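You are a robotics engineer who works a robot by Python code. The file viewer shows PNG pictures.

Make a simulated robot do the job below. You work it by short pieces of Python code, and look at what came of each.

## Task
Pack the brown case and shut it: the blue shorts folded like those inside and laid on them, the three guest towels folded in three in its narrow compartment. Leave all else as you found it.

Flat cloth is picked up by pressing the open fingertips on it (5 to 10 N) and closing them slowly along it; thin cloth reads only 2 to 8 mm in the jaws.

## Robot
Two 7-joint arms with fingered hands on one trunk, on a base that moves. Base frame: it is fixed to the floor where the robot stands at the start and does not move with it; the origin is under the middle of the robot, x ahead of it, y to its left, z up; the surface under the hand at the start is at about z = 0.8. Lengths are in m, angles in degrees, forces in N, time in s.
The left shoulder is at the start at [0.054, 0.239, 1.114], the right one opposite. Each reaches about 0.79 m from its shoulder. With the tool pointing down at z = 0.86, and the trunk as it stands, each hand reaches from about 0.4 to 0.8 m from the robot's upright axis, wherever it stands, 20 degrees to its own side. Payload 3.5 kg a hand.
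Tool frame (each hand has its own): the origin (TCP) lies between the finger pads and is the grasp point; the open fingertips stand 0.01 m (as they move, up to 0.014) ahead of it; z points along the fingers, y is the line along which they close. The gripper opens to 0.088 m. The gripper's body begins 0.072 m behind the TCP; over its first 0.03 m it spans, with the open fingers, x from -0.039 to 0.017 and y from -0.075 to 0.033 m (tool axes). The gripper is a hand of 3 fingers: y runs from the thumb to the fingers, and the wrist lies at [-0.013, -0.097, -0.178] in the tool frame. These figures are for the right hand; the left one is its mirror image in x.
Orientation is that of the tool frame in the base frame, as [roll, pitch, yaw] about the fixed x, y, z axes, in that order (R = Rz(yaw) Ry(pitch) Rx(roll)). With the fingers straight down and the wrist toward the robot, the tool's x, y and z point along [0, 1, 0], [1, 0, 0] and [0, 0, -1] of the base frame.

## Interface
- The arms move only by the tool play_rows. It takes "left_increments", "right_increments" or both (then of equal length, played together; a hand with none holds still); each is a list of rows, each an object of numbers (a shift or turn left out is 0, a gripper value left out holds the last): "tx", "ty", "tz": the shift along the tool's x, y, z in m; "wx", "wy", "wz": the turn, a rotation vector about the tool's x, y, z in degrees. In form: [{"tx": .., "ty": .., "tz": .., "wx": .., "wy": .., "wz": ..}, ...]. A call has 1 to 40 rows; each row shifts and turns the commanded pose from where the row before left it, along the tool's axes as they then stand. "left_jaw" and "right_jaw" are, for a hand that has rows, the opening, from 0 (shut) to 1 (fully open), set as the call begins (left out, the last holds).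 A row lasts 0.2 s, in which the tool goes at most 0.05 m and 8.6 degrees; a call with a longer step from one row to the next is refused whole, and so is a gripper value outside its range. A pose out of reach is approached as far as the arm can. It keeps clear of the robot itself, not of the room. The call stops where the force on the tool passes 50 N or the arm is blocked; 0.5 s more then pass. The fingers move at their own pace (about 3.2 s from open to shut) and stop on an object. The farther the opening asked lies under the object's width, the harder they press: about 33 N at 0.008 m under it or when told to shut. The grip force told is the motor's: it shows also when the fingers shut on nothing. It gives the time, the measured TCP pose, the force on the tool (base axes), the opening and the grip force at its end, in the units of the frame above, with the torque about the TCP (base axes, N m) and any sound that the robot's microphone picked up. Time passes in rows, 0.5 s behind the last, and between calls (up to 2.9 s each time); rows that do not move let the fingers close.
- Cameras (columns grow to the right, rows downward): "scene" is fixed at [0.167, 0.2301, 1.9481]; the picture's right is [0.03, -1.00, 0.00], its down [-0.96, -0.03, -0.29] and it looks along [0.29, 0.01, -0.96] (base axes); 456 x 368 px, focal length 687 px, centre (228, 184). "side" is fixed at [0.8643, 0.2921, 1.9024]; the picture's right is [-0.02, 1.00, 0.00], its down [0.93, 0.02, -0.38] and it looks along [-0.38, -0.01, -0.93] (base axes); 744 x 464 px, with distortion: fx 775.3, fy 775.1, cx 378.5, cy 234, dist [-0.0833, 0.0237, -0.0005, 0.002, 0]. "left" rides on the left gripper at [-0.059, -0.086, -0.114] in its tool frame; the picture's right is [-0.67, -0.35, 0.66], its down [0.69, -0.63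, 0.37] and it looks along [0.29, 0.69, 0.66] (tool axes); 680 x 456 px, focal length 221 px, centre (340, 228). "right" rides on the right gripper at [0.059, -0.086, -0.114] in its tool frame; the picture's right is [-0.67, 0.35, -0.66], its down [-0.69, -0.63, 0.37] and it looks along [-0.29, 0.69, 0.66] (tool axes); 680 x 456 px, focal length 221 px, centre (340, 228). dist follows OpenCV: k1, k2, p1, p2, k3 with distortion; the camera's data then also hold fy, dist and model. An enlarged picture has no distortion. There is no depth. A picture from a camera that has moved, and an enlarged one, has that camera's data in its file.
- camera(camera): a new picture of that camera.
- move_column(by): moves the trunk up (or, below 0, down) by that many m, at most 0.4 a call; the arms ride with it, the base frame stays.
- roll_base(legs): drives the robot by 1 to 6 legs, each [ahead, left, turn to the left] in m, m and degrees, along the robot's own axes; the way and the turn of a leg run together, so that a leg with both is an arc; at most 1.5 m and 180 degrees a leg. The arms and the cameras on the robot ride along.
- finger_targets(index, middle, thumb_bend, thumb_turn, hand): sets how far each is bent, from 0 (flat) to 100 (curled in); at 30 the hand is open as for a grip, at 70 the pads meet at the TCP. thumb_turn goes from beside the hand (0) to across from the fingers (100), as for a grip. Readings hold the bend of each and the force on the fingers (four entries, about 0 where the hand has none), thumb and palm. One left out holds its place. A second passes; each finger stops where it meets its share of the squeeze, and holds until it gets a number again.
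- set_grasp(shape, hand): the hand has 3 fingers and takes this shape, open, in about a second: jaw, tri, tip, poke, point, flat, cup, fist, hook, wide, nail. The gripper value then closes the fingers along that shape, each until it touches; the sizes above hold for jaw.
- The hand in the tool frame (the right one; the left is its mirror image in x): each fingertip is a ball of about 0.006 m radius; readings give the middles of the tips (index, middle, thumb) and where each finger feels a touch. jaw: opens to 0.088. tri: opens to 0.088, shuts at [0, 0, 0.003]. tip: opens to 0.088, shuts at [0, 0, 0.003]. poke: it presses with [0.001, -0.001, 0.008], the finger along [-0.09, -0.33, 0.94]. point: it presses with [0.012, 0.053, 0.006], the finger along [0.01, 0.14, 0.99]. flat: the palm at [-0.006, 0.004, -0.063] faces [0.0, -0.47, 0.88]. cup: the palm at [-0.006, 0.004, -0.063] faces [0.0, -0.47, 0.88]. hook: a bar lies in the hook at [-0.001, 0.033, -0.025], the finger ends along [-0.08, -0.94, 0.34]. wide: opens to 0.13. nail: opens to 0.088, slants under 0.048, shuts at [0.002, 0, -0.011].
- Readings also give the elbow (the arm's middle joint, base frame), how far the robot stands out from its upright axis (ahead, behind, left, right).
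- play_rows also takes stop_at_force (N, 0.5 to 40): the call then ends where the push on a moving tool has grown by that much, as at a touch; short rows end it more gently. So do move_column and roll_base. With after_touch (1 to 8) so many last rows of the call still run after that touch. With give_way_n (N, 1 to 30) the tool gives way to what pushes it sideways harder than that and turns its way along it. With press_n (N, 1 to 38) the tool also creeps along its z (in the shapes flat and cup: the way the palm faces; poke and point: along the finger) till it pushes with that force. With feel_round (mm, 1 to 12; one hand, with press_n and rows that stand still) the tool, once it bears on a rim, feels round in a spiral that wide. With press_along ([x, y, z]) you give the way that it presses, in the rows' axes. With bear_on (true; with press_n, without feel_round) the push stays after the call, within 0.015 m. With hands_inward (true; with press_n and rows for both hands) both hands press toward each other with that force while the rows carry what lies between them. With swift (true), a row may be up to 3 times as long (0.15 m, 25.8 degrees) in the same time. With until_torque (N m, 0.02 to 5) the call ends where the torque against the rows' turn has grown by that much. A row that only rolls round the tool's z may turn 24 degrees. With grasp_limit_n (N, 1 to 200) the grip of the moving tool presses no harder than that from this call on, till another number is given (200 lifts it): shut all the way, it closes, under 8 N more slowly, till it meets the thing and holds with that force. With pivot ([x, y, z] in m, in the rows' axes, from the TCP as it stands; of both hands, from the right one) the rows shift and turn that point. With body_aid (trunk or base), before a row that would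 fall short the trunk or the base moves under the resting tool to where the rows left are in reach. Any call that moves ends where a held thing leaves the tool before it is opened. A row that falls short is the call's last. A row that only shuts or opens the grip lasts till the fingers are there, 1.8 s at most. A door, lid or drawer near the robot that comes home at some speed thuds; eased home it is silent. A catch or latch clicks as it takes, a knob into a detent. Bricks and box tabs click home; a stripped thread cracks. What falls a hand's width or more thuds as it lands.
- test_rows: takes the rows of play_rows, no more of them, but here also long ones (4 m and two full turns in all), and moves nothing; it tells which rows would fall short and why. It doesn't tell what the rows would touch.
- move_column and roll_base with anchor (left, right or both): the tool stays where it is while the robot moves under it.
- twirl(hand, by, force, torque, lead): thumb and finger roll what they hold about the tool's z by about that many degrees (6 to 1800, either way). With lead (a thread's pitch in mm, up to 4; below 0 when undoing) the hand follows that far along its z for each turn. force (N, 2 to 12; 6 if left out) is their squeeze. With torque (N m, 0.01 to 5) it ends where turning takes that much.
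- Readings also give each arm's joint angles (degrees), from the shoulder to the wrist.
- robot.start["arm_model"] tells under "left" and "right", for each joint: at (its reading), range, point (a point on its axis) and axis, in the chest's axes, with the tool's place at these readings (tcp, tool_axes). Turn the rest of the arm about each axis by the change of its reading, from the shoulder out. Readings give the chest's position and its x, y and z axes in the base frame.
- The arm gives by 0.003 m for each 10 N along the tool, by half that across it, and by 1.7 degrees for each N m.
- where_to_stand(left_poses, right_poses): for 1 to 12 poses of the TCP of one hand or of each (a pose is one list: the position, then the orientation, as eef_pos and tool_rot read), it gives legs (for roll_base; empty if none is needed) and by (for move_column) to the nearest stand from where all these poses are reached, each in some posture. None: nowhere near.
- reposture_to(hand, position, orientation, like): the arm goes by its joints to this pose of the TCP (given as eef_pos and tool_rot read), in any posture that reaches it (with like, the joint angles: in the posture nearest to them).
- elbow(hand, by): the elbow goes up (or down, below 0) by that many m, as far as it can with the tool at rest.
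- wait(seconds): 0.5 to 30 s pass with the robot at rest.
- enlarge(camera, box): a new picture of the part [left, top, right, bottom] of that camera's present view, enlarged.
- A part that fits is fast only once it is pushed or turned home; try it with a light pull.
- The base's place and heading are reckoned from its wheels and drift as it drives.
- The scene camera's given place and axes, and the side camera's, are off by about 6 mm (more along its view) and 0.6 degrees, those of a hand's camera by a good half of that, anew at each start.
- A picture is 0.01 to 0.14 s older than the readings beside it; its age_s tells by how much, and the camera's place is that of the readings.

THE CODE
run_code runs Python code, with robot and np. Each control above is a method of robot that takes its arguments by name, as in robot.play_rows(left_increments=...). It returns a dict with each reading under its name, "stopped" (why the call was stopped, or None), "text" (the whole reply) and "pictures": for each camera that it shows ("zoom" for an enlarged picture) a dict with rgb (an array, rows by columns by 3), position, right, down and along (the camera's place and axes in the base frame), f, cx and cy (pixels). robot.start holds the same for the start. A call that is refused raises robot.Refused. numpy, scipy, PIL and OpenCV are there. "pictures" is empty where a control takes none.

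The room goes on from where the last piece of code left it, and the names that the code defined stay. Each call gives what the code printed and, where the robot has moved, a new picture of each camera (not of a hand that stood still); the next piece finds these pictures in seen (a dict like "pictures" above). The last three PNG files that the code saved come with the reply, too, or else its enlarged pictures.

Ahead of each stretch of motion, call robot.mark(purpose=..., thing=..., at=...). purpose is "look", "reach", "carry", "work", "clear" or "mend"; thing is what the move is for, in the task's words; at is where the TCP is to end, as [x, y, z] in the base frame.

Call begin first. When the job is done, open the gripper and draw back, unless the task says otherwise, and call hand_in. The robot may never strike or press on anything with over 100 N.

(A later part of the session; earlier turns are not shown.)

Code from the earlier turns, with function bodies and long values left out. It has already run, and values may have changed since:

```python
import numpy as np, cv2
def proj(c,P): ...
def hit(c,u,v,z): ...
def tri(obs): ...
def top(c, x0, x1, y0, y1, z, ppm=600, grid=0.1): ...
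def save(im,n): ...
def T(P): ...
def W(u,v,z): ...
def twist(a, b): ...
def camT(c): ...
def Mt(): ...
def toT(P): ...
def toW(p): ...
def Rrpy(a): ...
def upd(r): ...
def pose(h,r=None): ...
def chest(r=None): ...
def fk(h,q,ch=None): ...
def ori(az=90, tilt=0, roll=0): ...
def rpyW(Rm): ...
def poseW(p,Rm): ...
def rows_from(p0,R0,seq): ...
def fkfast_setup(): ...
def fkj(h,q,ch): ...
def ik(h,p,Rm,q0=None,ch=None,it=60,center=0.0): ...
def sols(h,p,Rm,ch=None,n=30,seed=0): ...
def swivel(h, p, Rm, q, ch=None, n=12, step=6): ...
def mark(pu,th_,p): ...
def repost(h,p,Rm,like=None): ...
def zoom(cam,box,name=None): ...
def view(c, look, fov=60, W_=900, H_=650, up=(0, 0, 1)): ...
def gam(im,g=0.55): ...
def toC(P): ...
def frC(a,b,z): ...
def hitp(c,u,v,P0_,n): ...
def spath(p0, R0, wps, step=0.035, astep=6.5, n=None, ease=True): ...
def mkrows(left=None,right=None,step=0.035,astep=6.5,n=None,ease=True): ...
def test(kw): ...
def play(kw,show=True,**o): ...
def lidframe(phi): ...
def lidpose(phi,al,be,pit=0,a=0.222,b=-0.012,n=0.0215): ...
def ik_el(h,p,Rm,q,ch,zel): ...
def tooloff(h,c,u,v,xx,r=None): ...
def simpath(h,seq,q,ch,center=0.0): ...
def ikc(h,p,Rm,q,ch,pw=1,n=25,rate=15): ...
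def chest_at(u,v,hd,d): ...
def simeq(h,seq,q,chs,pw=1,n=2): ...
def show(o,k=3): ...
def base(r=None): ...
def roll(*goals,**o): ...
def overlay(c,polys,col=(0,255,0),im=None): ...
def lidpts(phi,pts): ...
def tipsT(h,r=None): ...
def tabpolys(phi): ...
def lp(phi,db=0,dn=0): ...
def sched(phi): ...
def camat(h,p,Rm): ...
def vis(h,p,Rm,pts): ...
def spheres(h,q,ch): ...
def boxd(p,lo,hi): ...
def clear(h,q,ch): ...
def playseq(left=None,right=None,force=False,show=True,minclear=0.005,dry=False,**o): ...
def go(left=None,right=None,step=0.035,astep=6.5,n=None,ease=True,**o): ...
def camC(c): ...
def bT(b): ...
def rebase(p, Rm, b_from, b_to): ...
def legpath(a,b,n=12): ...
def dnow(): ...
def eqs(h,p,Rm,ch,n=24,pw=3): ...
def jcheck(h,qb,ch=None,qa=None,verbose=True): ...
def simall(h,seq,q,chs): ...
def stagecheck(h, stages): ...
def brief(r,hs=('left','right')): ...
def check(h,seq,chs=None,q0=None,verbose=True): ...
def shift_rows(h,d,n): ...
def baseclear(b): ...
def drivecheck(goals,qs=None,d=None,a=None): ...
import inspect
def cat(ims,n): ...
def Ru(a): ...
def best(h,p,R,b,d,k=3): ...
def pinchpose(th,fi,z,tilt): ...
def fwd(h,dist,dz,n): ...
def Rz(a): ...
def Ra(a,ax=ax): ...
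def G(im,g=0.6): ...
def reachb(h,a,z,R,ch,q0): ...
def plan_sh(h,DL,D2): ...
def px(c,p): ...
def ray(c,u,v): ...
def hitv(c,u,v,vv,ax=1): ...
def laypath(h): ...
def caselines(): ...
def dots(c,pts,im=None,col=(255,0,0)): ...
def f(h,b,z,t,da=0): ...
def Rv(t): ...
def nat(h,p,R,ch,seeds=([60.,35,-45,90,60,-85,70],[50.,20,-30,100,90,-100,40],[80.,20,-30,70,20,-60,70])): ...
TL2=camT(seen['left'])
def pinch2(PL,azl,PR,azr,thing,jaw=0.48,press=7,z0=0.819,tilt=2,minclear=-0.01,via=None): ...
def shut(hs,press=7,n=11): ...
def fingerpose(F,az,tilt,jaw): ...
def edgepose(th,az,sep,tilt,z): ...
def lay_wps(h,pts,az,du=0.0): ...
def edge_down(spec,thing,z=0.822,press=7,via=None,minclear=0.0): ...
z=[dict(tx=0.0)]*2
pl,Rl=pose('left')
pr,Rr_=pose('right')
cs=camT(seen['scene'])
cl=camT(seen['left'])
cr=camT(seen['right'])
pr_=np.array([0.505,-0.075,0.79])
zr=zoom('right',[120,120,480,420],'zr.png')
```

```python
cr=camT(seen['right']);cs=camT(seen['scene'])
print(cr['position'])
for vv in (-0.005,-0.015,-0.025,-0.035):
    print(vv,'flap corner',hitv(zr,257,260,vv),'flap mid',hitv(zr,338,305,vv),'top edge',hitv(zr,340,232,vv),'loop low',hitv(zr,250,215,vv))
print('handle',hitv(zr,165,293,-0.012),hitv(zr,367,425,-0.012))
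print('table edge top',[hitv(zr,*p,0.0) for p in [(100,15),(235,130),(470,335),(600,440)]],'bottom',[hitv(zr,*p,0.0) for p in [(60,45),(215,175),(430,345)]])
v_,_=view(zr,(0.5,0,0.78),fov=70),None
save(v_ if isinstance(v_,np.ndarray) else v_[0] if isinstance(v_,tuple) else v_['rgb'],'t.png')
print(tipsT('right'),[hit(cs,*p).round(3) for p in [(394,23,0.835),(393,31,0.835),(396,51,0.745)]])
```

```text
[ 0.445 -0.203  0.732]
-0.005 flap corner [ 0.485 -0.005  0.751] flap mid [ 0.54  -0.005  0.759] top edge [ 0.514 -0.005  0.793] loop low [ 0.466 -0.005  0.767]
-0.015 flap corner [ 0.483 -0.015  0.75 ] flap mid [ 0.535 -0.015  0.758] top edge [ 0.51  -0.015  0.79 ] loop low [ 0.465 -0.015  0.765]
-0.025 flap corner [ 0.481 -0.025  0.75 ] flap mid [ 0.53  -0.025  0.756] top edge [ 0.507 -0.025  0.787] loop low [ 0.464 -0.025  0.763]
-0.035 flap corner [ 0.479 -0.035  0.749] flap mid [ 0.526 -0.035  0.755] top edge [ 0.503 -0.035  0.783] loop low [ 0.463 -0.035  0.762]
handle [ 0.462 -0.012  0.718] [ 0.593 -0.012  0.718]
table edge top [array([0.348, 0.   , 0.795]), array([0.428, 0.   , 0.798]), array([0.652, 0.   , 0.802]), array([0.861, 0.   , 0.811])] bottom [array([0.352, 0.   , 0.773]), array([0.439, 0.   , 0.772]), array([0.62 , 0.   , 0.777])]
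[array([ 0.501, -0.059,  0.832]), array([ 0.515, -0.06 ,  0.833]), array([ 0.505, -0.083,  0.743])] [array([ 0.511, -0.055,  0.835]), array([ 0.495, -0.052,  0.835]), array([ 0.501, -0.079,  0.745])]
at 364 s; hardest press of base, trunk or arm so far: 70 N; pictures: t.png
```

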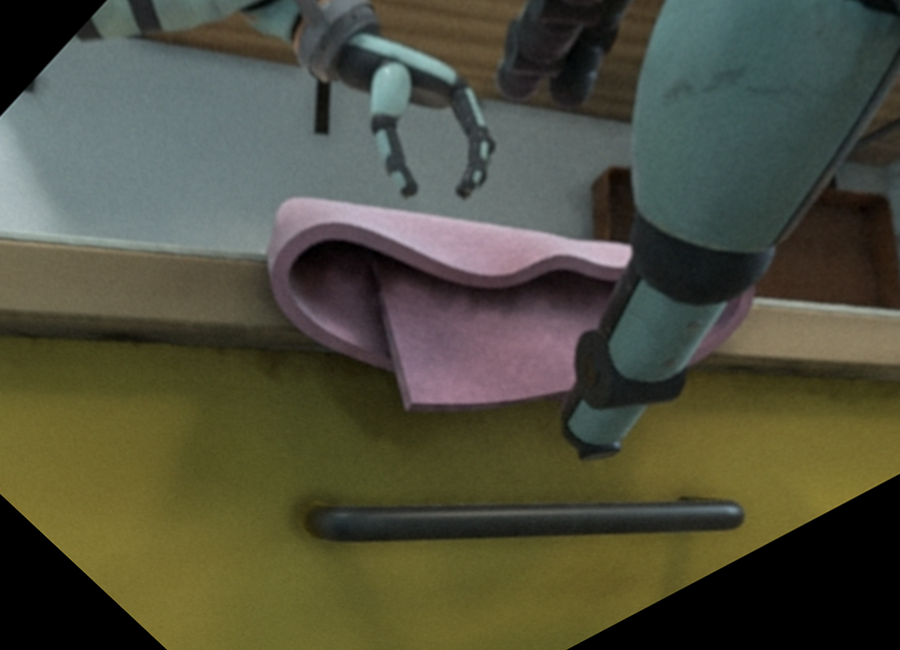

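```python
ZA=zr
def thumbpose(T,az,tilt,jaw):
    R=ori(az,tilt);return np.array(T,float)-R@np.array([0,-(0.0065+0.0435*jaw),0.0015]),R
print(tri([(TL2,463,318),(ZA,160,282)]),tri([(TL2,398,403),(ZA,160,282)]))
UG=0.508
mark('reach','pink guest towel',thumbpose((UG,0.003,0.741),88,82,1)[0])
r=go(right=[thumbpose((UG,-0.04,0.741),88,82,1)],right_jaw=1.0,n=3)
zr=zoom('right',[120,120,480,420],'zr.png');print(tipsT('right'))
```

```text
(array([0.529, 0.033, 0.708]), array([0.069, 0.069])) (array([0.459, 0.023, 0.718]), array([0., 0.]))
CHECK right 3 (0.079, 'palm-table', 2, 3) q [ 40.   9. -30.  55. -33.  66.  24.] elbz [0.84, 0.83, 0.82, 0.82] err [0.0, 0.0, 0.0, 0.0]
t 365.4 stopped: None | base [ 0.022 -0.303 23.2  ]
  right [ 0.508 -0.035  0.792] z [ 0.03  0.99 -0.14] y [0.   0.14 0.99] F [ 0.4 -3.7  1.8] gap 0.0865 grip 0.0 q [ 39.   8. -29.  56. -35.  65.  24.] elb [ 0.34 -0.43  0.82]
[array([ 0.503, -0.026,  0.84 ]), array([ 0.518, -0.025,  0.839]), array([ 0.509, -0.041,  0.743])]
at 365 s; hardest press of base, trunk or arm so far: 70 N; pictures: scene, right, side, zr.png
```

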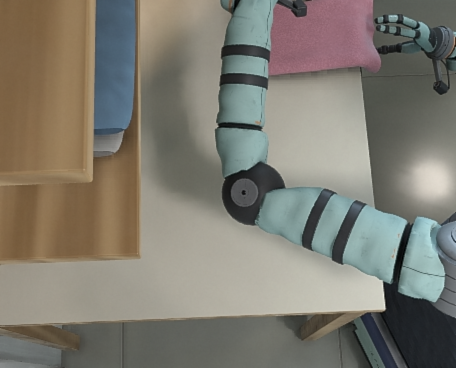

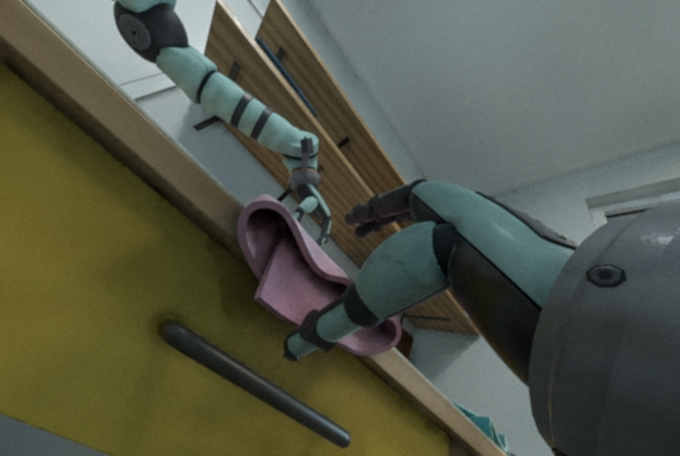

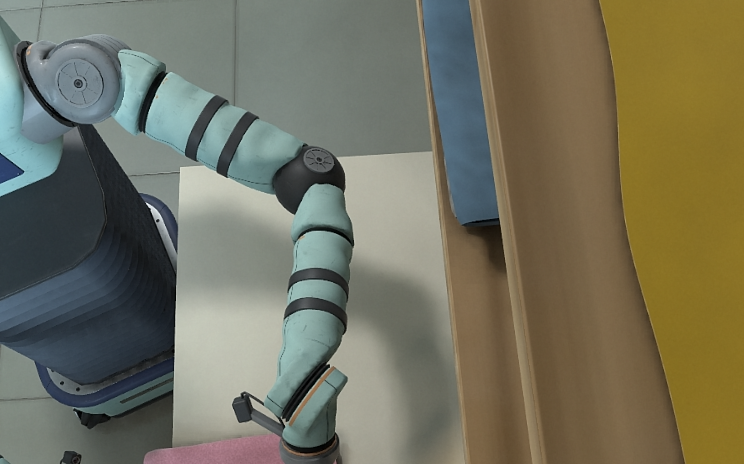

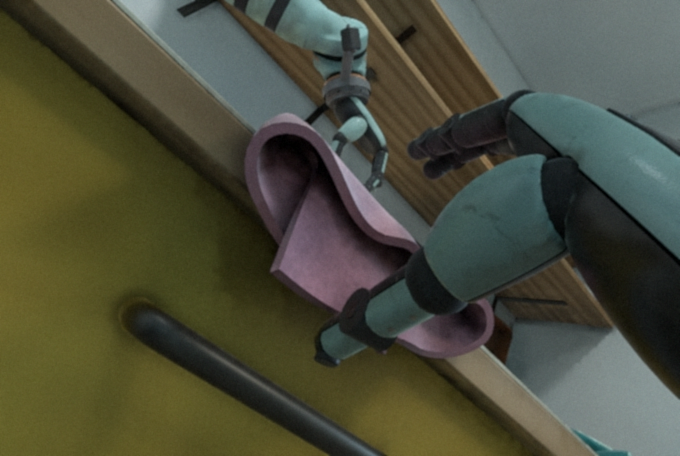

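```python
print('flap corner',tri([(ZA,257,260),(zr,272,271)]))
print('loop top',tri([(ZA,275,130),(zr,283,116)]))
print('handle end',tri([(ZA,163,291),(zr,143,325)]))
print('top edge dip',tri([(ZA,345,235),(zr,375,238)]))
```

```text
flap corner (array([ 0.482, -0.023,  0.75 ]), array([0., 0.]))
loop top (array([0.443, 0.001, 0.815]), array([0., 0.]))
handle end (array([0.463, 0.003, 0.716]), array([0.001, 0.001]))
top edge dip (array([ 0.51 , -0.026,  0.787]), array([0., 0.]))
at 365 s; hardest press of base, trunk or arm so far: 70 N; pictures: none, as the robot has not moved
```

```python
arc=[(0.002,0.739),(0.0,0.749),(-0.010,0.762),(-0.02,0.778)]
r=go(right=[thumbpose((UG,v,z),88,82,1) for v,z in arc],step=0.012,ease=False,minclear=-0.02)
print(tipsT('right'))
zr=zoom('right',[200,150,460,400],'zr.png')
```

```text
CHECK right 8 (0.037, 'palm-table', 3, 0) q [ 42.  10. -32.  61. -28.  56.  27.] elbz [0.85, 0.85, 0.82, 0.83] err [0.0, 0.0, 0.0, 0.0]
t 367.4 stopped: None | base [ 0.022 -0.303 23.2  ]
  right [ 0.509 -0.015  0.828] z [ 0.04  0.99 -0.14] y [0.01 0.14 0.99] F [ 1.4 -1.2  1.2] gap 0.0865 grip 0.0 q [ 40.   8. -29.  63. -34.  56.  30.] elb [ 0.35 -0.43  0.82]
[array([ 0.504, -0.006,  0.876]), array([ 0.518, -0.005,  0.875]), array([ 0.509, -0.021,  0.779])]
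at 367 s; hardest press of base, trunk or arm so far: 70 N; pictures: scene, right, side, zr.png
```

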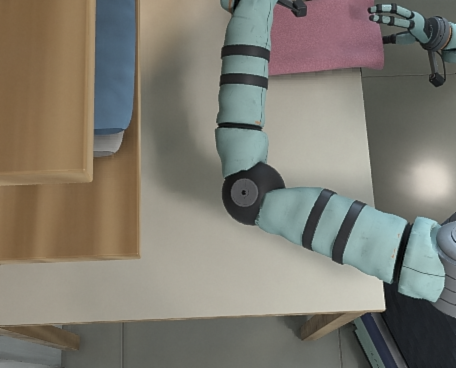

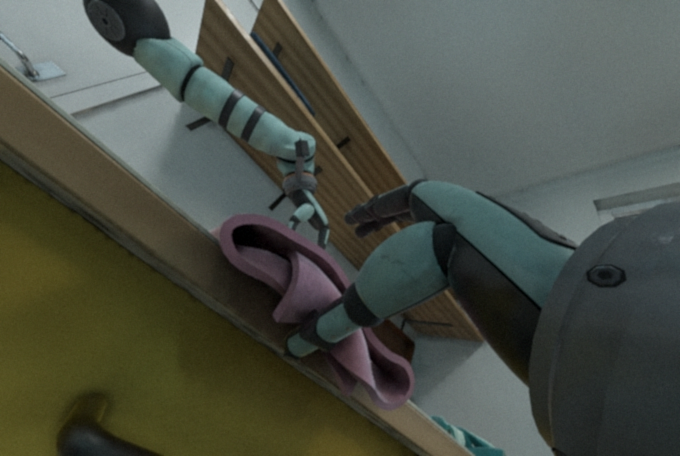

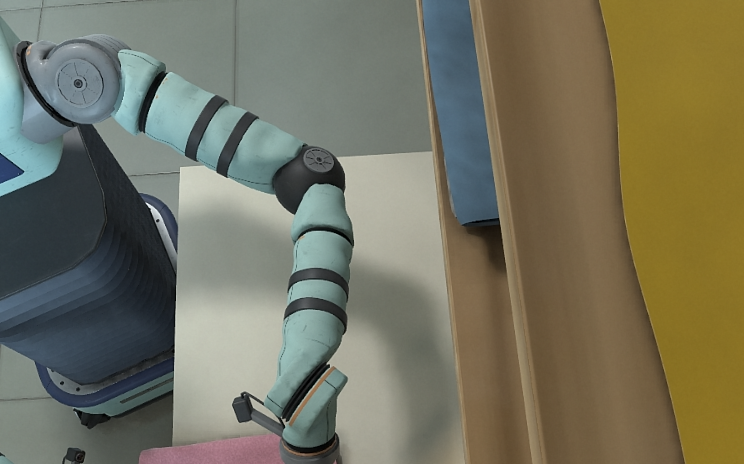

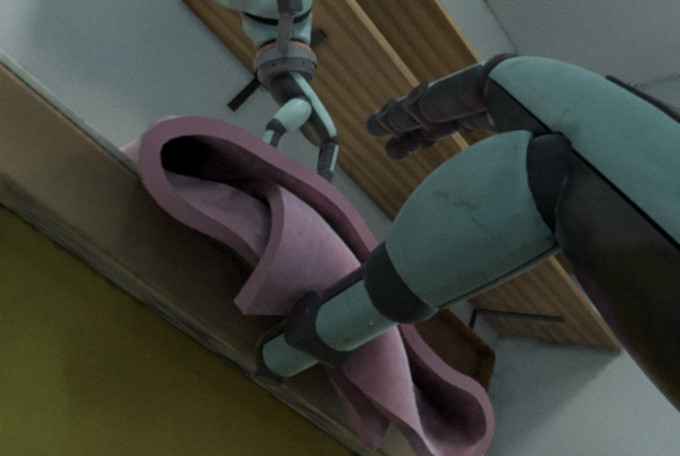

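```python
r=go(right=[thumbpose((UG,-0.034,0.786),88,80,0.8),thumbpose((UG,-0.036,0.797),88,78,0.55)],n=8,ease=False,right_jaw=0.55,minclear=-0.02)
print(tipsT('right'))
zr=zoom('right',[200,150,460,400],'zr.png')
```

```text
CHECK right 8 (0.065, 'palm-table', 0, 3) q [ 39.  14. -33.  69. -29.  49.  34.] elbz [0.85, 0.84, 0.82, 0.82] err [0.0, 0.0, 0.0, 0.0]
t 369.2 stopped: None | base [ 0.022 -0.303 23.2  ]
  right [ 0.508 -0.031  0.827] z [ 0.04  0.98 -0.2 ] y [0.01 0.2  0.98] F [ 1.7 -0.5  1. ] gap 0.0475 grip 0.1 q [ 38.  13. -30.  70. -33.  50.  36.] elb [ 0.35 -0.46  0.82]
[array([ 0.504, -0.022,  0.855]), array([ 0.518, -0.023,  0.856]), array([ 0.509, -0.035,  0.796])]
at 369 s; hardest press of base, trunk or arm so far: 70 N; pictures: scene, right, side, zr.png
```

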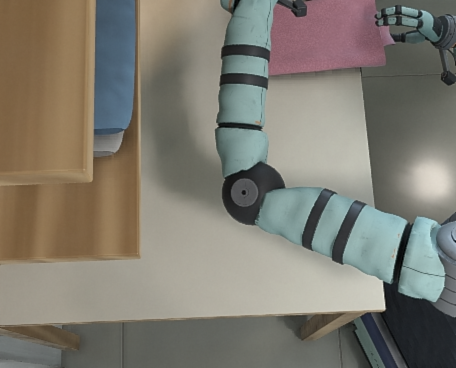

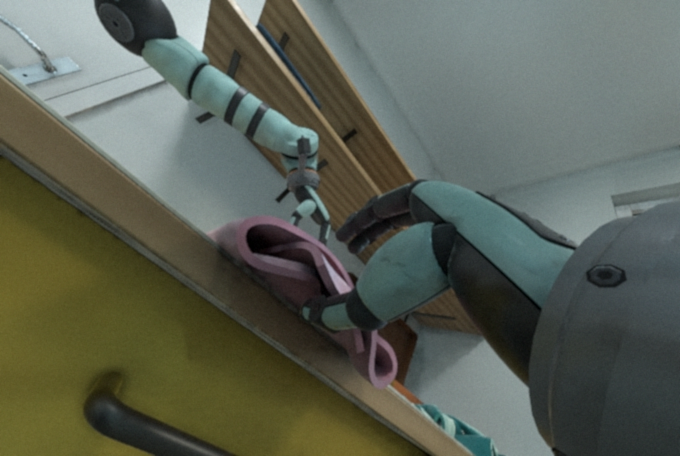

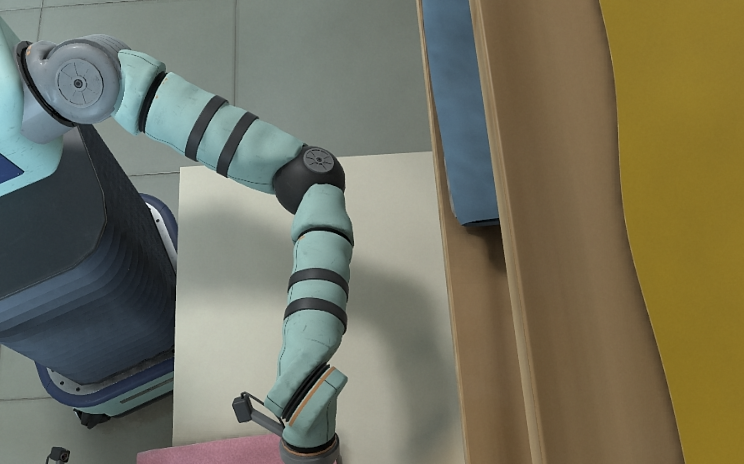

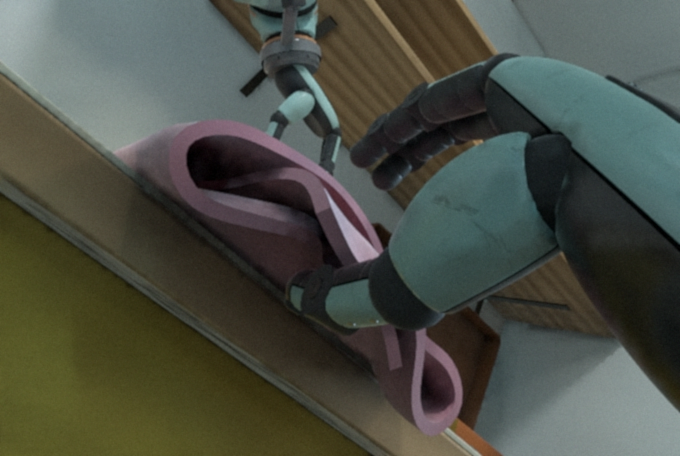

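```python
G_=np.array([UG,-0.012,0.813])
mark('reach','pink guest towel',G_)
p,R=pose('right')
seq=spath(p,R,[((UG,-0.012,0.823),ori(88,76)),(G_,ori(88,74))],n=8)
seq=seq+[seq[-1]]*2
kw={'right_increments':rows_from(p,R,seq[:8])+[dict(tx=0.0)]*4}
r=play(kw,right_jaw=0.0)
print(tipsT('right'))
zr=zoom('right',[200,150,460,400],'zr.png');zs=zoom('scene',[330,0,456,100],'zs.png')
```

```text
t 372.1 stopped: None | base [ 0.022 -0.303 23.2  ]
  right [ 0.507 -0.011  0.813] z [ 0.03  0.96 -0.28] y [0.01 0.28 0.96] F [ 0.6 -1.6  5.9] gap 0.0 grip 25.5 q [ 41.  12. -32.  67. -34.  46.  39.] elb [ 0.35 -0.45  0.83]
[array([ 0.504, -0.007,  0.816]), array([ 0.519, -0.007,  0.817]), array([ 0.508, -0.011,  0.799])]
at 372 s; hardest press of base, trunk or arm so far: 70 N; pictures: scene, right, side, zr.png, zs.png
```

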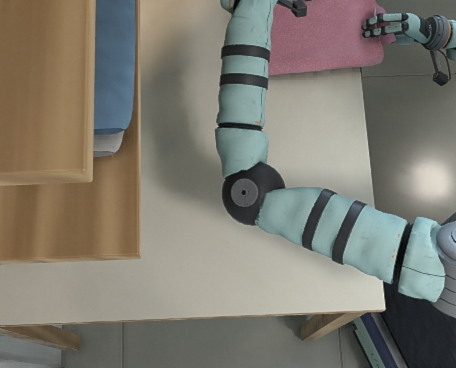

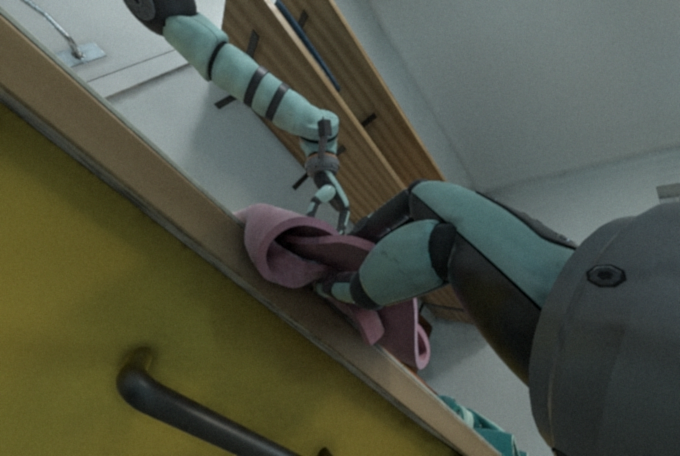

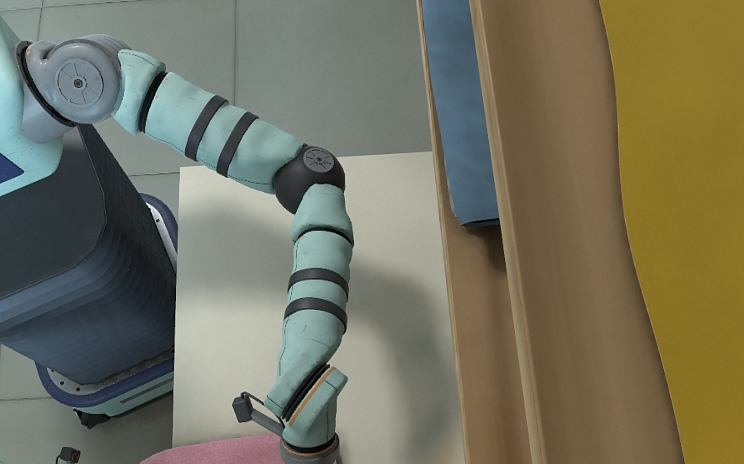

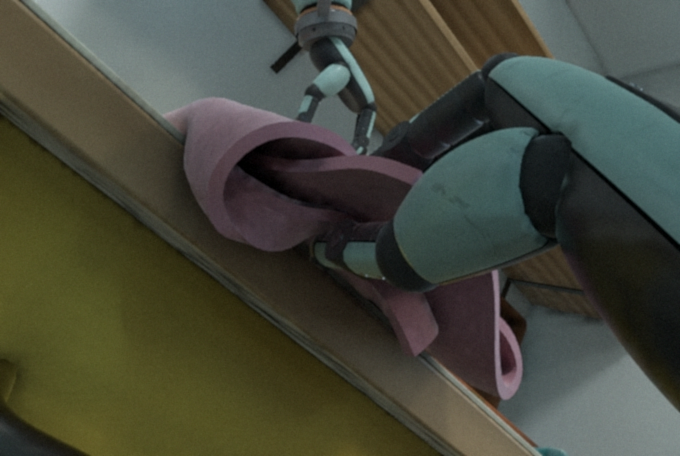

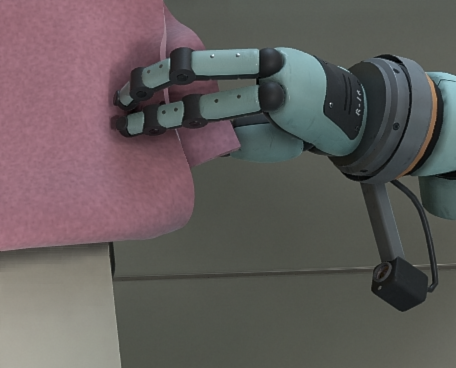

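```python
q0=np.array([80.,30,-30,60,20,-20,50])
for (u0,v0) in ((0.775,-0.22),):
 for hd in (85,95,105,115):
  for d in (-0.025,-0.07,-0.12,-0.17):
    ch=chest_at(u0,v0,hd,d);out=[]
    for az,tilt in ((84,60),(84,75),(74,65)):
        br,qr=reachb('right',0.40,1.05,ori(az,tilt),ch,q0)
        out.append(None if br is None else round(float(br),2))
    e=nat('right',frC(0.40,0.065,0.835),ori(84,12),ch)
    print(hd,d,out,qr.round(),round(baseclear((u0,v0,hd)),3),None if e is None else (e[1].round(),round(e[2],3)))
```

```text
85 -0.025 [0.2, 0.19, 0.22] [ 71.  51. -15.  30.  -3.  10.  45.] 0.035 (array([ 45.,  66., -19.,  58.,  89., -50.,   1.]), np.float64(0.016))
85 -0.07 [0.23, 0.22, 0.25] [ 85.  57. -33.  25.  10.   9.  46.] 0.035 (array([ 44.,  72.,  -9.,  68.,  89., -59.,  10.]), np.float64(0.016))
85 -0.12 [0.25, 0.24, 0.27] [100.  64. -60.  26.  35.   7.  44.] 0.035 (array([ 43.,  77.,   2.,  75.,  92., -69.,  16.]), np.float64(0.016))
85 -0.17 [0.18, 0.26, 0.28] [ 123.   69. -103.   28.   73.    9.   36.] 0.035 (array([ 43.,  93.,  -2.,  78., 106., -65.,  18.]), np.float64(0.016))
95 -0.025 [0.23, 0.22, 0.25] [ 64.  61. -10.  28.  -3.  13.  48.] 0.042 (array([ 20.,  75.,  -2.,  65.,  95., -46.,   1.]), np.float64(0.017))
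95 -0.07 [0.25, 0.24, 0.27] [ 73.  70. -27.  31.  12.   9.  50.] 0.042 (array([ 15.,  77.,  14.,  72.,  94., -56.,   8.]), np.float64(0.017))
95 -0.12 [0.23, 0.26, 0.29] [ 92.  77. -59.  28.  33.   9.  49.] 0.042 (array([ -2.,  91.,  26.,  76., 107., -52.,   9.]), np.float64(0.016))
95 -0.17 [0.27, 0.28, 0.3] [ 122.   81. -110.   26.   58.   13.   53.] 0.042 (array([  1.,  87.,  46.,  78., 105., -71.,  15.]), np.float64(0.005))
105 -0.025 [0.25, 0.23, 0.27] [52. 72. -5. 27.  1. 16. 48.] 0.038 (array([ 10.,  56.,  46.,  68.,  79., -73.,  -3.]), np.float64(0.017))
105 -0.07 [0.26, 0.25, 0.29] [ 63.  80. -27.  25.  15.  15.  52.] 0.038 (array([ -6.,  69.,  43.,  73.,  94., -63.,   4.]), np.float64(0.017))
105 -0.12 [0.25, 0.27, 0.3] [ 79.  90. -53.  28.  29.  14.  57.] 0.038 (array([-21.,  76.,  54.,  76., 105., -62.,   6.]), np.float64(0.016))
105 -0.17 [0.27, 0.26, 0.28] [-35. 123.  26.  30.  79.  20.  48.] 0.038 (array([-17.,  76.,  69.,  77., 106., -78.,  11.]), np.float64(-0.014))
115 -0.025 [0.25, 0.24, 0.28] [33. 80.  4. 24.  8. 21. 48.] 0.024 (array([-38.,  76.,  34.,  66., 120., -33., -17.]), np.float64(0.017))
115 -0.07 [0.26, 0.25, 0.29] [33. 90. -8. 26. 26. 19. 51.] 0.024 (array([-17.,  60.,  63.,  72.,  94., -71.,  -2.]), np.float64(0.017))
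115 -0.12 [0.26, 0.26, 0.29] [ 24. 103. -18.  30.  52.  20.  50.] 0.024 (array([-36.,  67.,  68.,  73., 111., -62.,  -2.]), np.float64(0.016))
115 -0.17 [0.25, 0.25, 0.29] [ 36.  97.  35.  25. 124. -26. -55.] 0.024 (array([-35.,  67.,  82.,  71., 113., -76.,   2.]), np.float64(0.001))
at 372 s; hardest press of base, trunk or arm so far: 70 N; pictures: none, as the robot has not moved
```

```python
BC2=(0.772,-0.222,104)
def fC(a,b,z,az,t): return (np.array(frC(a,b,z)),ori(az,t))
def carry_wps():
    p,R=pose('right')
    c0,Rc0=rebase(np.array([0.88,0.36,1.17]),ori(118,62),base(),BC2)
    return [(p+[0,-0.004,0.03],R),(p+[0.005,0.01,0.14],ori(86,68)),(p+[0.02,-0.01,0.27],ori(75,63)),(c0,Rc0)]
AN=0.402
def narrow_wps(z0=0.808):
    dz=z0-0.808
    sw=[fC(0.2,0.11,1.17,95,62),fC(0.385,0.19,1.16,80,64),fC(AN,0.27,1.11,76,65),fC(AN,0.284,1.065+dz,76,65)]
    lay=[fC(AN,0.275,1.035+dz,77,63),fC(AN,0.23,0.995+dz,80,57),fC(AN,0.17,0.935+dz,83,45),fC(AN,0.11,0.88+dz*0.8,84,28),fC(AN,0.066,0.838+dz,84,11)]
    return sw,lay
sw,lay=narrow_wps()
st=[('rows',carry_wps()),('ride',BC2),('col',-0.07),('rows',sw),('rows',lay)]
print(carry_wps()[-1][0])
for k in (1,2,4,5): o=stagecheck('right',st[:k])
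print(o[1])
stagecheck('left',[('ride',BC2),('col',-0.07)])
```

```text
[ 0.614 -0.317  1.17 ]
[20] CHECK right 20 (0.064, 'palm-table', 0, 0) q [ 42.  94. -10. 135.  25. -50. 100.] elbz [0.98, 0.97, 1.17, 1.12] err [0.0, 0.0, 0.0, 0.0]
[20, 28] CHECK right 28 (0.064, 'palm-table', 0, 0) q [ 40.  88.  -5. 135.  30. -52.  92.] elbz [0.98, 0.97, 1.17, 1.09] err [0.0, 0.0, 0.0, 0.0]
[20, 28, 32, 54] CHECK right 54 (0.064, 'palm-table', 0, 0) q [ 73.  70.  36.  16. 106. -30. -84.] elbz [1.03, 1.03, 1.06, 1.03] err [0.0, 0.0, 0.022, 0.0]
[20, 28, 32, 54, 66] CHECK right 66 (-0.02, 'elbow-table', 60, 1) q [ -2.  71.  40.  71.  95. -65.   3.] elbz [0.91, 0.9, 1.12, 0.95] err [0.0, 0.0, 0.022, 0.0]
[(array([  7.,  64.,  46.,  71.,  87., -76.,   4.]), array([1.25 , 0.008, 0.91 ]), np.float64(0.0)), (array([ 11.,  62.,  49.,  71.,  84., -81.,   3.]), array([1.242, 0.017, 0.898]), np.float64(0.0)), (array([  82.,  116., -109.,   72.,  -14.,   22.,  119.]), array([1.252, 0.026, 1.121]), np.float64(0.022)), (array([ -2.,  71.,  40.,  71.,  95., -65.,   3.]), array([ 1.267, -0.009,  0.945]), np.float64(0.0))]
[8, 12] CHECK left 12 (0.096, 'elbow-table', 11, 3) q [ 72.  62. -31.  86.  92. -77.  29.] elbz [0.98, 0.99, 0.99, 0.99] err [0.0, 0.0, 0.0, 0.0]
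at 372 s; hardest press of base, trunk or arm so far: 70 N; pictures: none, as the robot has not moved
```

```python
def carry_wps():
    p,R=pose('right')
    c0,Rc0=rebase(np.array([0.86,0.42,1.17]),ori(115,62),base(),BC2)
    return [(p+[0,-0.004,0.03],R),(p+[0.005,0.01,0.14],ori(86,68)),(p+[0.03,-0.02,0.27],ori(75,63)),(c0,Rc0)]
w=carry_wps()
mark('carry','pink guest towel',w[-1][0])
r=go(right=w,step=0.03)
print(drivecheck([BC2]),drivecheck([(0.45,-0.33,70),BC2]))
```

```text
CHECK right 23 (0.063, 'palm-table', 0, 0) q [ 58.  80. -24. 124.  27. -54.  89.] elbz [0.96, 0.97, 1.13, 1.08] err [0.0, 0.0, 0.0, 0.0]
t 377.7 stopped: None | base [ 0.022 -0.303 23.2  ]
  right [ 0.669 -0.289  1.17 ] z [ 0.73  0.5  -0.47] y [0.39 0.26 0.88] F [1.4 0.5 1.4] gap 0.0 grip 25.7 q [ 70.  89. -40. 126.  21. -52. 103.] elb [ 0.42 -0.69  1.13]
DRIVE {'left': (0.126, 'elbow-table', array([ 0.71, -0.28, 95.92])), 'right': (0.1, 'palm-shelf', array([  0.77,  -0.22, 104.  ]))} column 0.017 legs 0.043
DRIVE {'left': (0.126, 'elbow-table', array([  0.74,  -0.24, 100.6 ])), 'right': (0.1, 'palm-shelf', array([  0.74,  -0.24, 100.6 ]))} column 0.017 legs 0.043
0.1 0.1
at 378 s; hardest press of base, trunk or arm so far: 70 N; pictures: scene, right, side
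```

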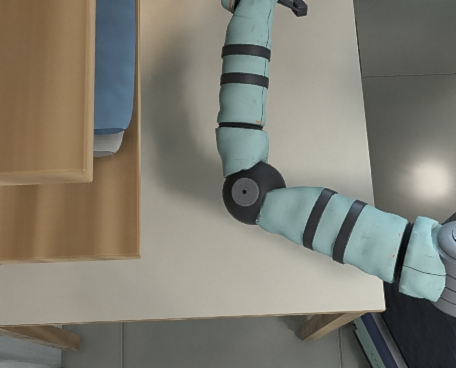

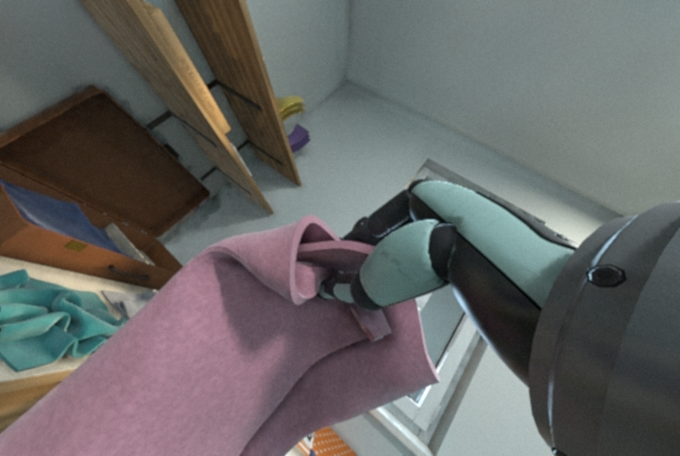

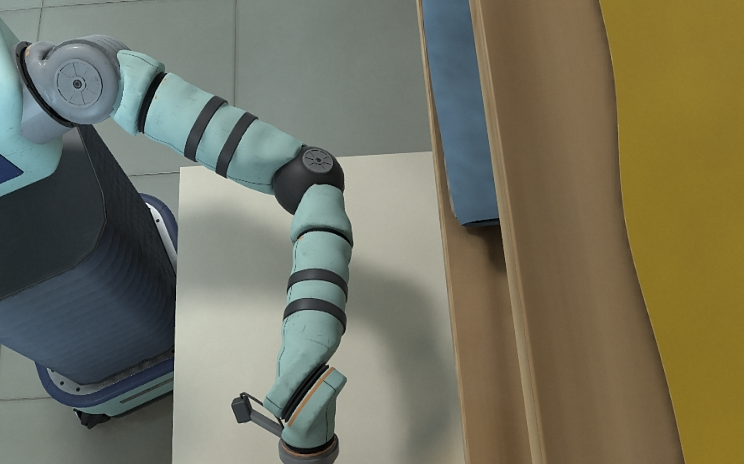

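```python
cl=camT(robot.camera(camera='left')['pictures']['left'])
print([px(cl,(0.69,-0.28,z)) for z in (0.9,1.0,1.15)])
save(cl['rgb'],'a.png')
zr=zoom('right',[0,200,460,456],'zr.png')
```

```text
[array([ 771.025, -320.791]), array([ 846.755, -718.461]), array([ 1782.263, -5630.954])]
at 380 s; hardest press of base, trunk or arm so far: 70 N; pictures: a.png, zr.png
```

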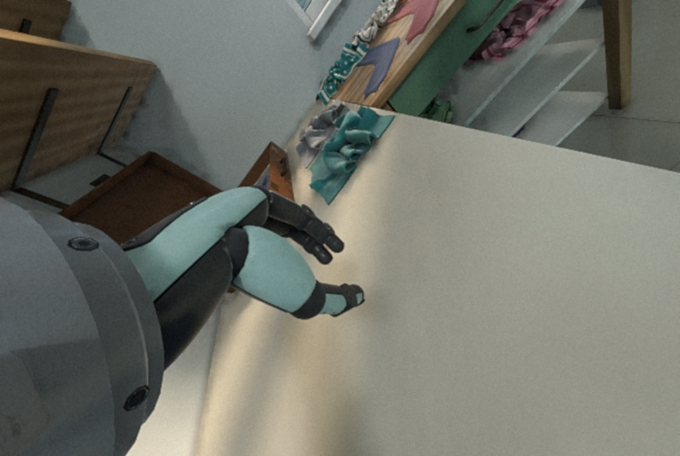

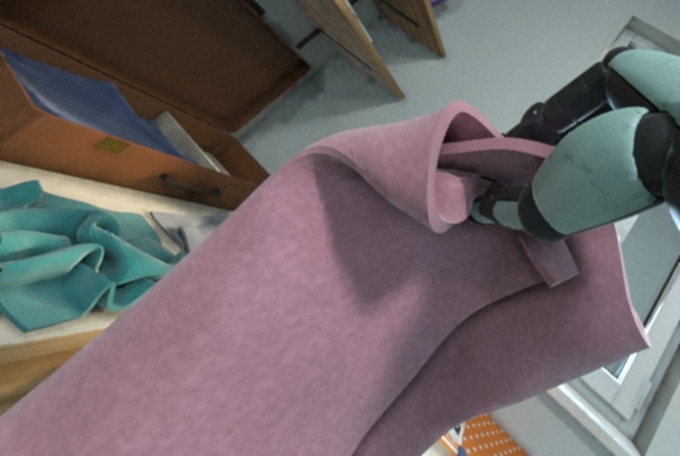

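```python
mark('carry','pink guest towel',frC(0.39,0.19,1.16))
r=roll(BC2)
r=upd(robot.move_column(by=float(-0.08-dnow()),anchor='both'));brief(r)
r=go(right=[fC(0.15,0.11,1.17,98,62),fC(0.39,0.17,1.16,82,63)],step=0.035)
```

```text
t 385.4 stopped: None | base [  0.774  -0.225 103.2  ]
  left [0.365 0.379 0.925] z [ 0.02  0.16 -0.99] y [0.21 0.96 0.16] F [0.4 0.4 0. ] gap 0.0286 grip 0.1 q [ 66.  57. -33.  81.  87. -70.  23.] elb [ 0.28 -0.02  1.02]
  right [0.869 0.413 1.17 ] z [-0.36  0.81 -0.47] y [-0.19  0.43  0.88] F [0.1 1.7 2.1] gap 0.0 grip 25.2 q [ 70.  89. -40. 126.  21. -52. 103.] elb [1.22 0.1  1.13]
  > cut short: leg 1
t 387.0 stopped: None | base [  0.774  -0.225 103.2  ]
  left [0.364 0.378 0.927] z [ 0.02  0.16 -0.99] y [0.21 0.96 0.16] F [ 1.3  1.4 -0.2] gap 0.0286 grip 0.2 q [ 74.  64. -30.  89.  94. -79.  31.] elb [ 0.26 -0.    0.98]
  right [0.87  0.412 1.172] z [-0.36  0.81 -0.47] y [-0.19  0.43  0.88] F [1.1 1.4 0.6] gap 0.0 grip 24.6 q [ 83.  96. -37. 126.  38. -54.  95.] elb [1.22 0.11 1.1 ]
CHECK right 17 (0.078, 'elbow-table', 10, 0) q [ 140.  119. -117.   66.   -3.    8.   96.] elbz [0.97, 1.12, 1.09, 1.1] err [0.0, 0.0, 0.0, 0.0]
t 391.8 stopped: None | base [  0.774  -0.225 103.2  ]
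  right [1.372 0.487 1.159] z [ 0.12  0.88 -0.46] y [0.07 0.45 0.89] F [0.2 1.7 0.9] gap 0.0 grip 25.2 q [ 150.  120. -123.   65.  -22.    8.  112.] elb [1.26 0.02 1.09]
at 392 s; hardest press of base, trunk or arm so far: 70 N; pictures: scene, right, left, side
```

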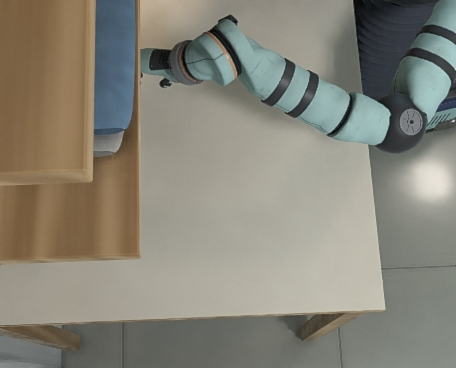

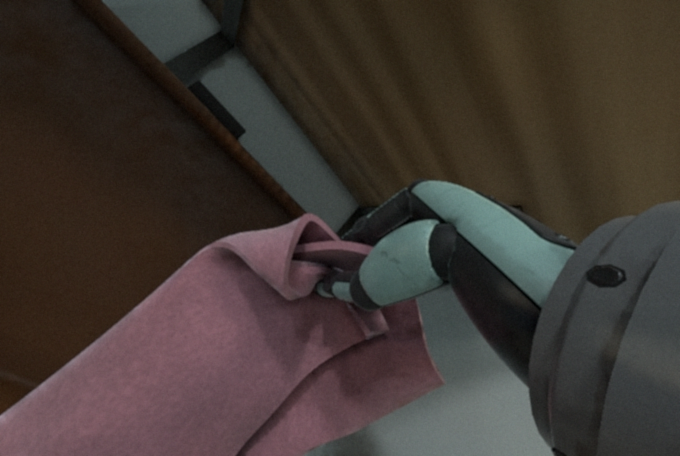

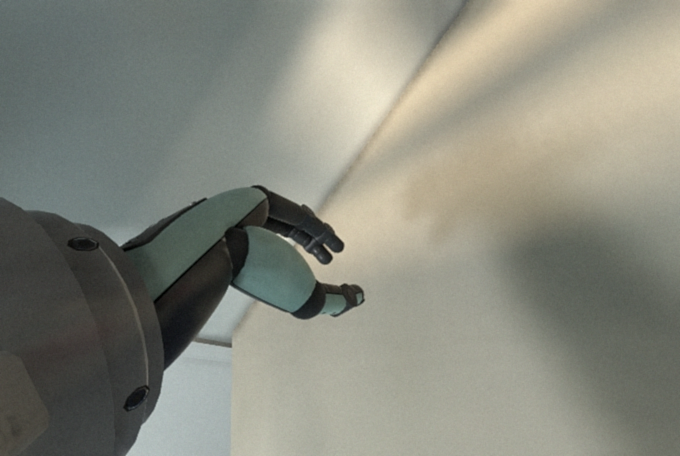

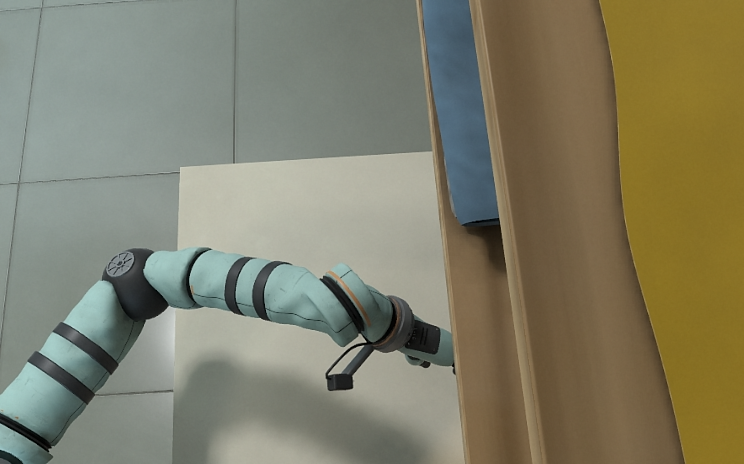

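```python
cr=camT(seen['right'])
print('bracket corner now',hit(cr,232,38,1.348),' was (1.149,0.749)')
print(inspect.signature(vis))
pts=[frC(0.4,0.28,0.81),frC(0.4,0.28,1.0),frC(0.4,0.05,0.87),frC(0.4,0.17,0.92),frC(0.31,0.15,0.87)]
for p_,az,t in [((0.66,0.25,1.02),35,35),((0.70,0.2,1.08),40,40),((0.74,0.16,1.10),45,35),((0.78,0.16,1.12),45,30),((0.70,0.2,1.08),30,20)]:
    c=camat('left',np.array(p_),ori(az,t))
    print(p_,az,t,[px(c,q).round().tolist() for q in pts],vis('left',np.array(p_),ori(az,t),pts))
    stagecheck('left',[('rows',[(p_,ori(az,t))])])
sw=[fC(AN,0.255,1.115,77,65),fC(AN,0.274,1.068,76,65)]
lay=[fC(AN,0.268,1.038,77,63),fC(AN,0.225,0.995,80,57),fC(AN,0.17,0.935,83,45),fC(AN,0.11,0.88,84,28),fC(AN,0.066,0.838,84,11)]
for k in (2,4,5,7):
    o=stagecheck('right',[('rows',(sw+lay)[:k])]);print([ (x[0].tolist(),x[1].round(2).tolist()) for x in o[1][1:]])
```

```text
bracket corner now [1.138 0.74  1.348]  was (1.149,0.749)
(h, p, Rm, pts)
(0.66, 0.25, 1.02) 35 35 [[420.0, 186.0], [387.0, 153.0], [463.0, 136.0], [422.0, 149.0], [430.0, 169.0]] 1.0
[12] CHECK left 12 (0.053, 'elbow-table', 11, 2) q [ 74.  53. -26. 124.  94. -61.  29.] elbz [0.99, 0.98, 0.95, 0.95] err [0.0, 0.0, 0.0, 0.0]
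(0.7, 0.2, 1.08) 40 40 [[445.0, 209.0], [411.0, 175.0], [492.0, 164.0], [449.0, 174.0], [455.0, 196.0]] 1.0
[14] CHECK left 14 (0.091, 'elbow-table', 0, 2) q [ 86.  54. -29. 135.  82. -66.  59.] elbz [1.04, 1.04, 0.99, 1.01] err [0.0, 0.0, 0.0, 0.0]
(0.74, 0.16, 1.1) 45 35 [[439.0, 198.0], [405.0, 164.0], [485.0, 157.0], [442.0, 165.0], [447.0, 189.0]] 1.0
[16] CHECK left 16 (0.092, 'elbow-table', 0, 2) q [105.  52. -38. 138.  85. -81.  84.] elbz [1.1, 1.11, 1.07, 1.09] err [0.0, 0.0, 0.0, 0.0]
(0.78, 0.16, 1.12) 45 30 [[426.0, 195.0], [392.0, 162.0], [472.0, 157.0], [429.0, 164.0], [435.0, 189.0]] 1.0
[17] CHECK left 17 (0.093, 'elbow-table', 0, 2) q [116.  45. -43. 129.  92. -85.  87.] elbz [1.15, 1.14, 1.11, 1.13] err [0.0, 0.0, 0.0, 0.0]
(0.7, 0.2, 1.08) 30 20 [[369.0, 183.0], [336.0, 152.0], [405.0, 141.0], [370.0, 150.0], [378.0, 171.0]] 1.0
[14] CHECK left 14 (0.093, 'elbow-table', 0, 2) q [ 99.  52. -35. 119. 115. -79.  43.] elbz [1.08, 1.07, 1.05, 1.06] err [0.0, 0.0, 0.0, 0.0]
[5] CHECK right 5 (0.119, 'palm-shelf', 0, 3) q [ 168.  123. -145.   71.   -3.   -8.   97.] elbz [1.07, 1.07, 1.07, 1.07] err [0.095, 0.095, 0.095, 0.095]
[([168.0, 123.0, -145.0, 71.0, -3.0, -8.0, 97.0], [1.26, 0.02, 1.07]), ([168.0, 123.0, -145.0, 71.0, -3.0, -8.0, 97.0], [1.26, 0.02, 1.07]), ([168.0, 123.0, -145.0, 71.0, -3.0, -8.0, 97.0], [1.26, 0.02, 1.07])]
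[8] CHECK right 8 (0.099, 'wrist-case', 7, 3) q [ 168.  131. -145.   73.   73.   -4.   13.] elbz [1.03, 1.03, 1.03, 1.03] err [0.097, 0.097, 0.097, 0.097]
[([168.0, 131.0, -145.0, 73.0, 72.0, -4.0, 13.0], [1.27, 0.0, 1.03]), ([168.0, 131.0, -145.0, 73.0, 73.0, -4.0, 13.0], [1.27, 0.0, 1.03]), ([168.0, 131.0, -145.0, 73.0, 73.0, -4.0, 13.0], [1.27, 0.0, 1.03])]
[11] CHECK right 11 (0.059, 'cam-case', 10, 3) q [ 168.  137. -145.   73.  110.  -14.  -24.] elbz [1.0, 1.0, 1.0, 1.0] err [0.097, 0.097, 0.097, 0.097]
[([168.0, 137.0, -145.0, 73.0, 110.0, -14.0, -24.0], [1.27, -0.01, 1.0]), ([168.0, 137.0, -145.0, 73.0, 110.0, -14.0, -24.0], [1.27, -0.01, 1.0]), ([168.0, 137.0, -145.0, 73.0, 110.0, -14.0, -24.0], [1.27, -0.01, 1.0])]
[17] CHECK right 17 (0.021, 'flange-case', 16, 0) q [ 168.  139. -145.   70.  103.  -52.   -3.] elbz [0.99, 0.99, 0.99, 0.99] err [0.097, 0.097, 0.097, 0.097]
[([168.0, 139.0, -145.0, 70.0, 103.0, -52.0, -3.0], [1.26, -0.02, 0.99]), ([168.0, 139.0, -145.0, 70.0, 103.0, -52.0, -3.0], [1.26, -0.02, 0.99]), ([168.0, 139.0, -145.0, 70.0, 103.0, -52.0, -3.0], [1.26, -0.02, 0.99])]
at 392 s; hardest press of base, trunk or arm so far: 70 N; pictures: none, as the robot has not moved
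```

```python
p,R=pose('right')
S=sols('right',p,R,n=120)
S=[s for s in S]
print(type(S[0]),len(S))
rows_=[]
for s in S:
    q=s[0] if isinstance(s,tuple) else s
    pts=ik('right',p,R,q0=q)[3]
    rows_.append((round(pts[3][2],3),np.round(q).astype(int).tolist(),pts[3].round(2).tolist()))
for x in sorted(rows_):
    if abs(x[1][5])<60: print(x)
```

```text
<class 'tuple'> 32
(np.float64(0.958), [54, 68, 53, 65, 71, -59, -16], [1.2, 0.14, 0.96])
(np.float64(0.96), [49, 70, 50, 65, -135, 55, 137], [1.21, 0.13, 0.96])
(np.float64(0.994), [27, 83, 40, 64, 88, -34, -10], [1.25, 0.07, 0.99])
(np.float64(1.01), [20, 87, 38, 63, -101, 28, 156], [1.26, 0.05, 1.01])
(np.float64(1.069), [-11, 99, 44, 61, 127, -10, -29], [1.27, 0.02, 1.07])
(np.float64(1.071), [-13, 99, 44, 61, -56, 10, 144], [1.27, 0.02, 1.07])
(np.float64(1.075), [168, 122, -134, 65, -54, 11, 137], [1.26, 0.03, 1.07])
(np.float64(1.075), [168, 122, -134, 65, 131, -11, -38], [1.26, 0.03, 1.07])
(np.float64(1.083), [-24, 101, 51, 61, -33, 7, 127], [1.26, 0.02, 1.08])
(np.float64(1.088), [-29, 102, 54, 60, 162, -7, -60], [1.26, 0.02, 1.09])
(np.float64(1.09), [150, 119, -124, 65, -24, 8, 114], [1.26, 0.02, 1.09])
(np.float64(1.091), [149, 119, -123, 65, 162, -8, -63], [1.26, 0.02, 1.09])
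(np.float64(1.099), [-43, 103, 64, 60, 6, 7, 92], [1.26, 0.02, 1.1])
(np.float64(1.102), [133, 118, -111, 66, 7, 7, 89], [1.26, 0.02, 1.1])
(np.float64(1.109), [-62, 104, 79, 59, 31, 8, 70], [1.26, 0.02, 1.11])
(np.float64(1.11), [-64, 104, 81, 59, -143, -8, -108], [1.26, 0.02, 1.11])
(np.float64(1.111), [116, 118, -98, 66, -146, -8, -106], [1.26, 0.02, 1.11])
(np.float64(1.119), [98, 118, -85, 66, 46, 10, 57], [1.25, 0.02, 1.12])
(np.float64(1.122), [92, 118, -80, 66, -123, -11, -121], [1.25, 0.02, 1.12])
(np.float64(1.141), [58, 120, -55, 65, 70, 16, 41], [1.24, 0.02, 1.14])
(np.float64(1.144), [53, 120, -52, 65, -99, -17, -131], [1.24, 0.02, 1.14])
(np.float64(1.176), [21, 127, -38, 63, 88, 29, 36], [1.22, 0.03, 1.18])
(np.float64(1.2), [0, 136, -39, 62, -58, -42, -120], [1.18, 0.06, 1.2])
(np.float64(1.204), [-5, 138, -41, 62, 103, 46, 39], [1.17, 0.07, 1.2])
at 392 s; hardest press of base, trunk or arm so far: 70 N; pictures: none, as the robot has not moved
```

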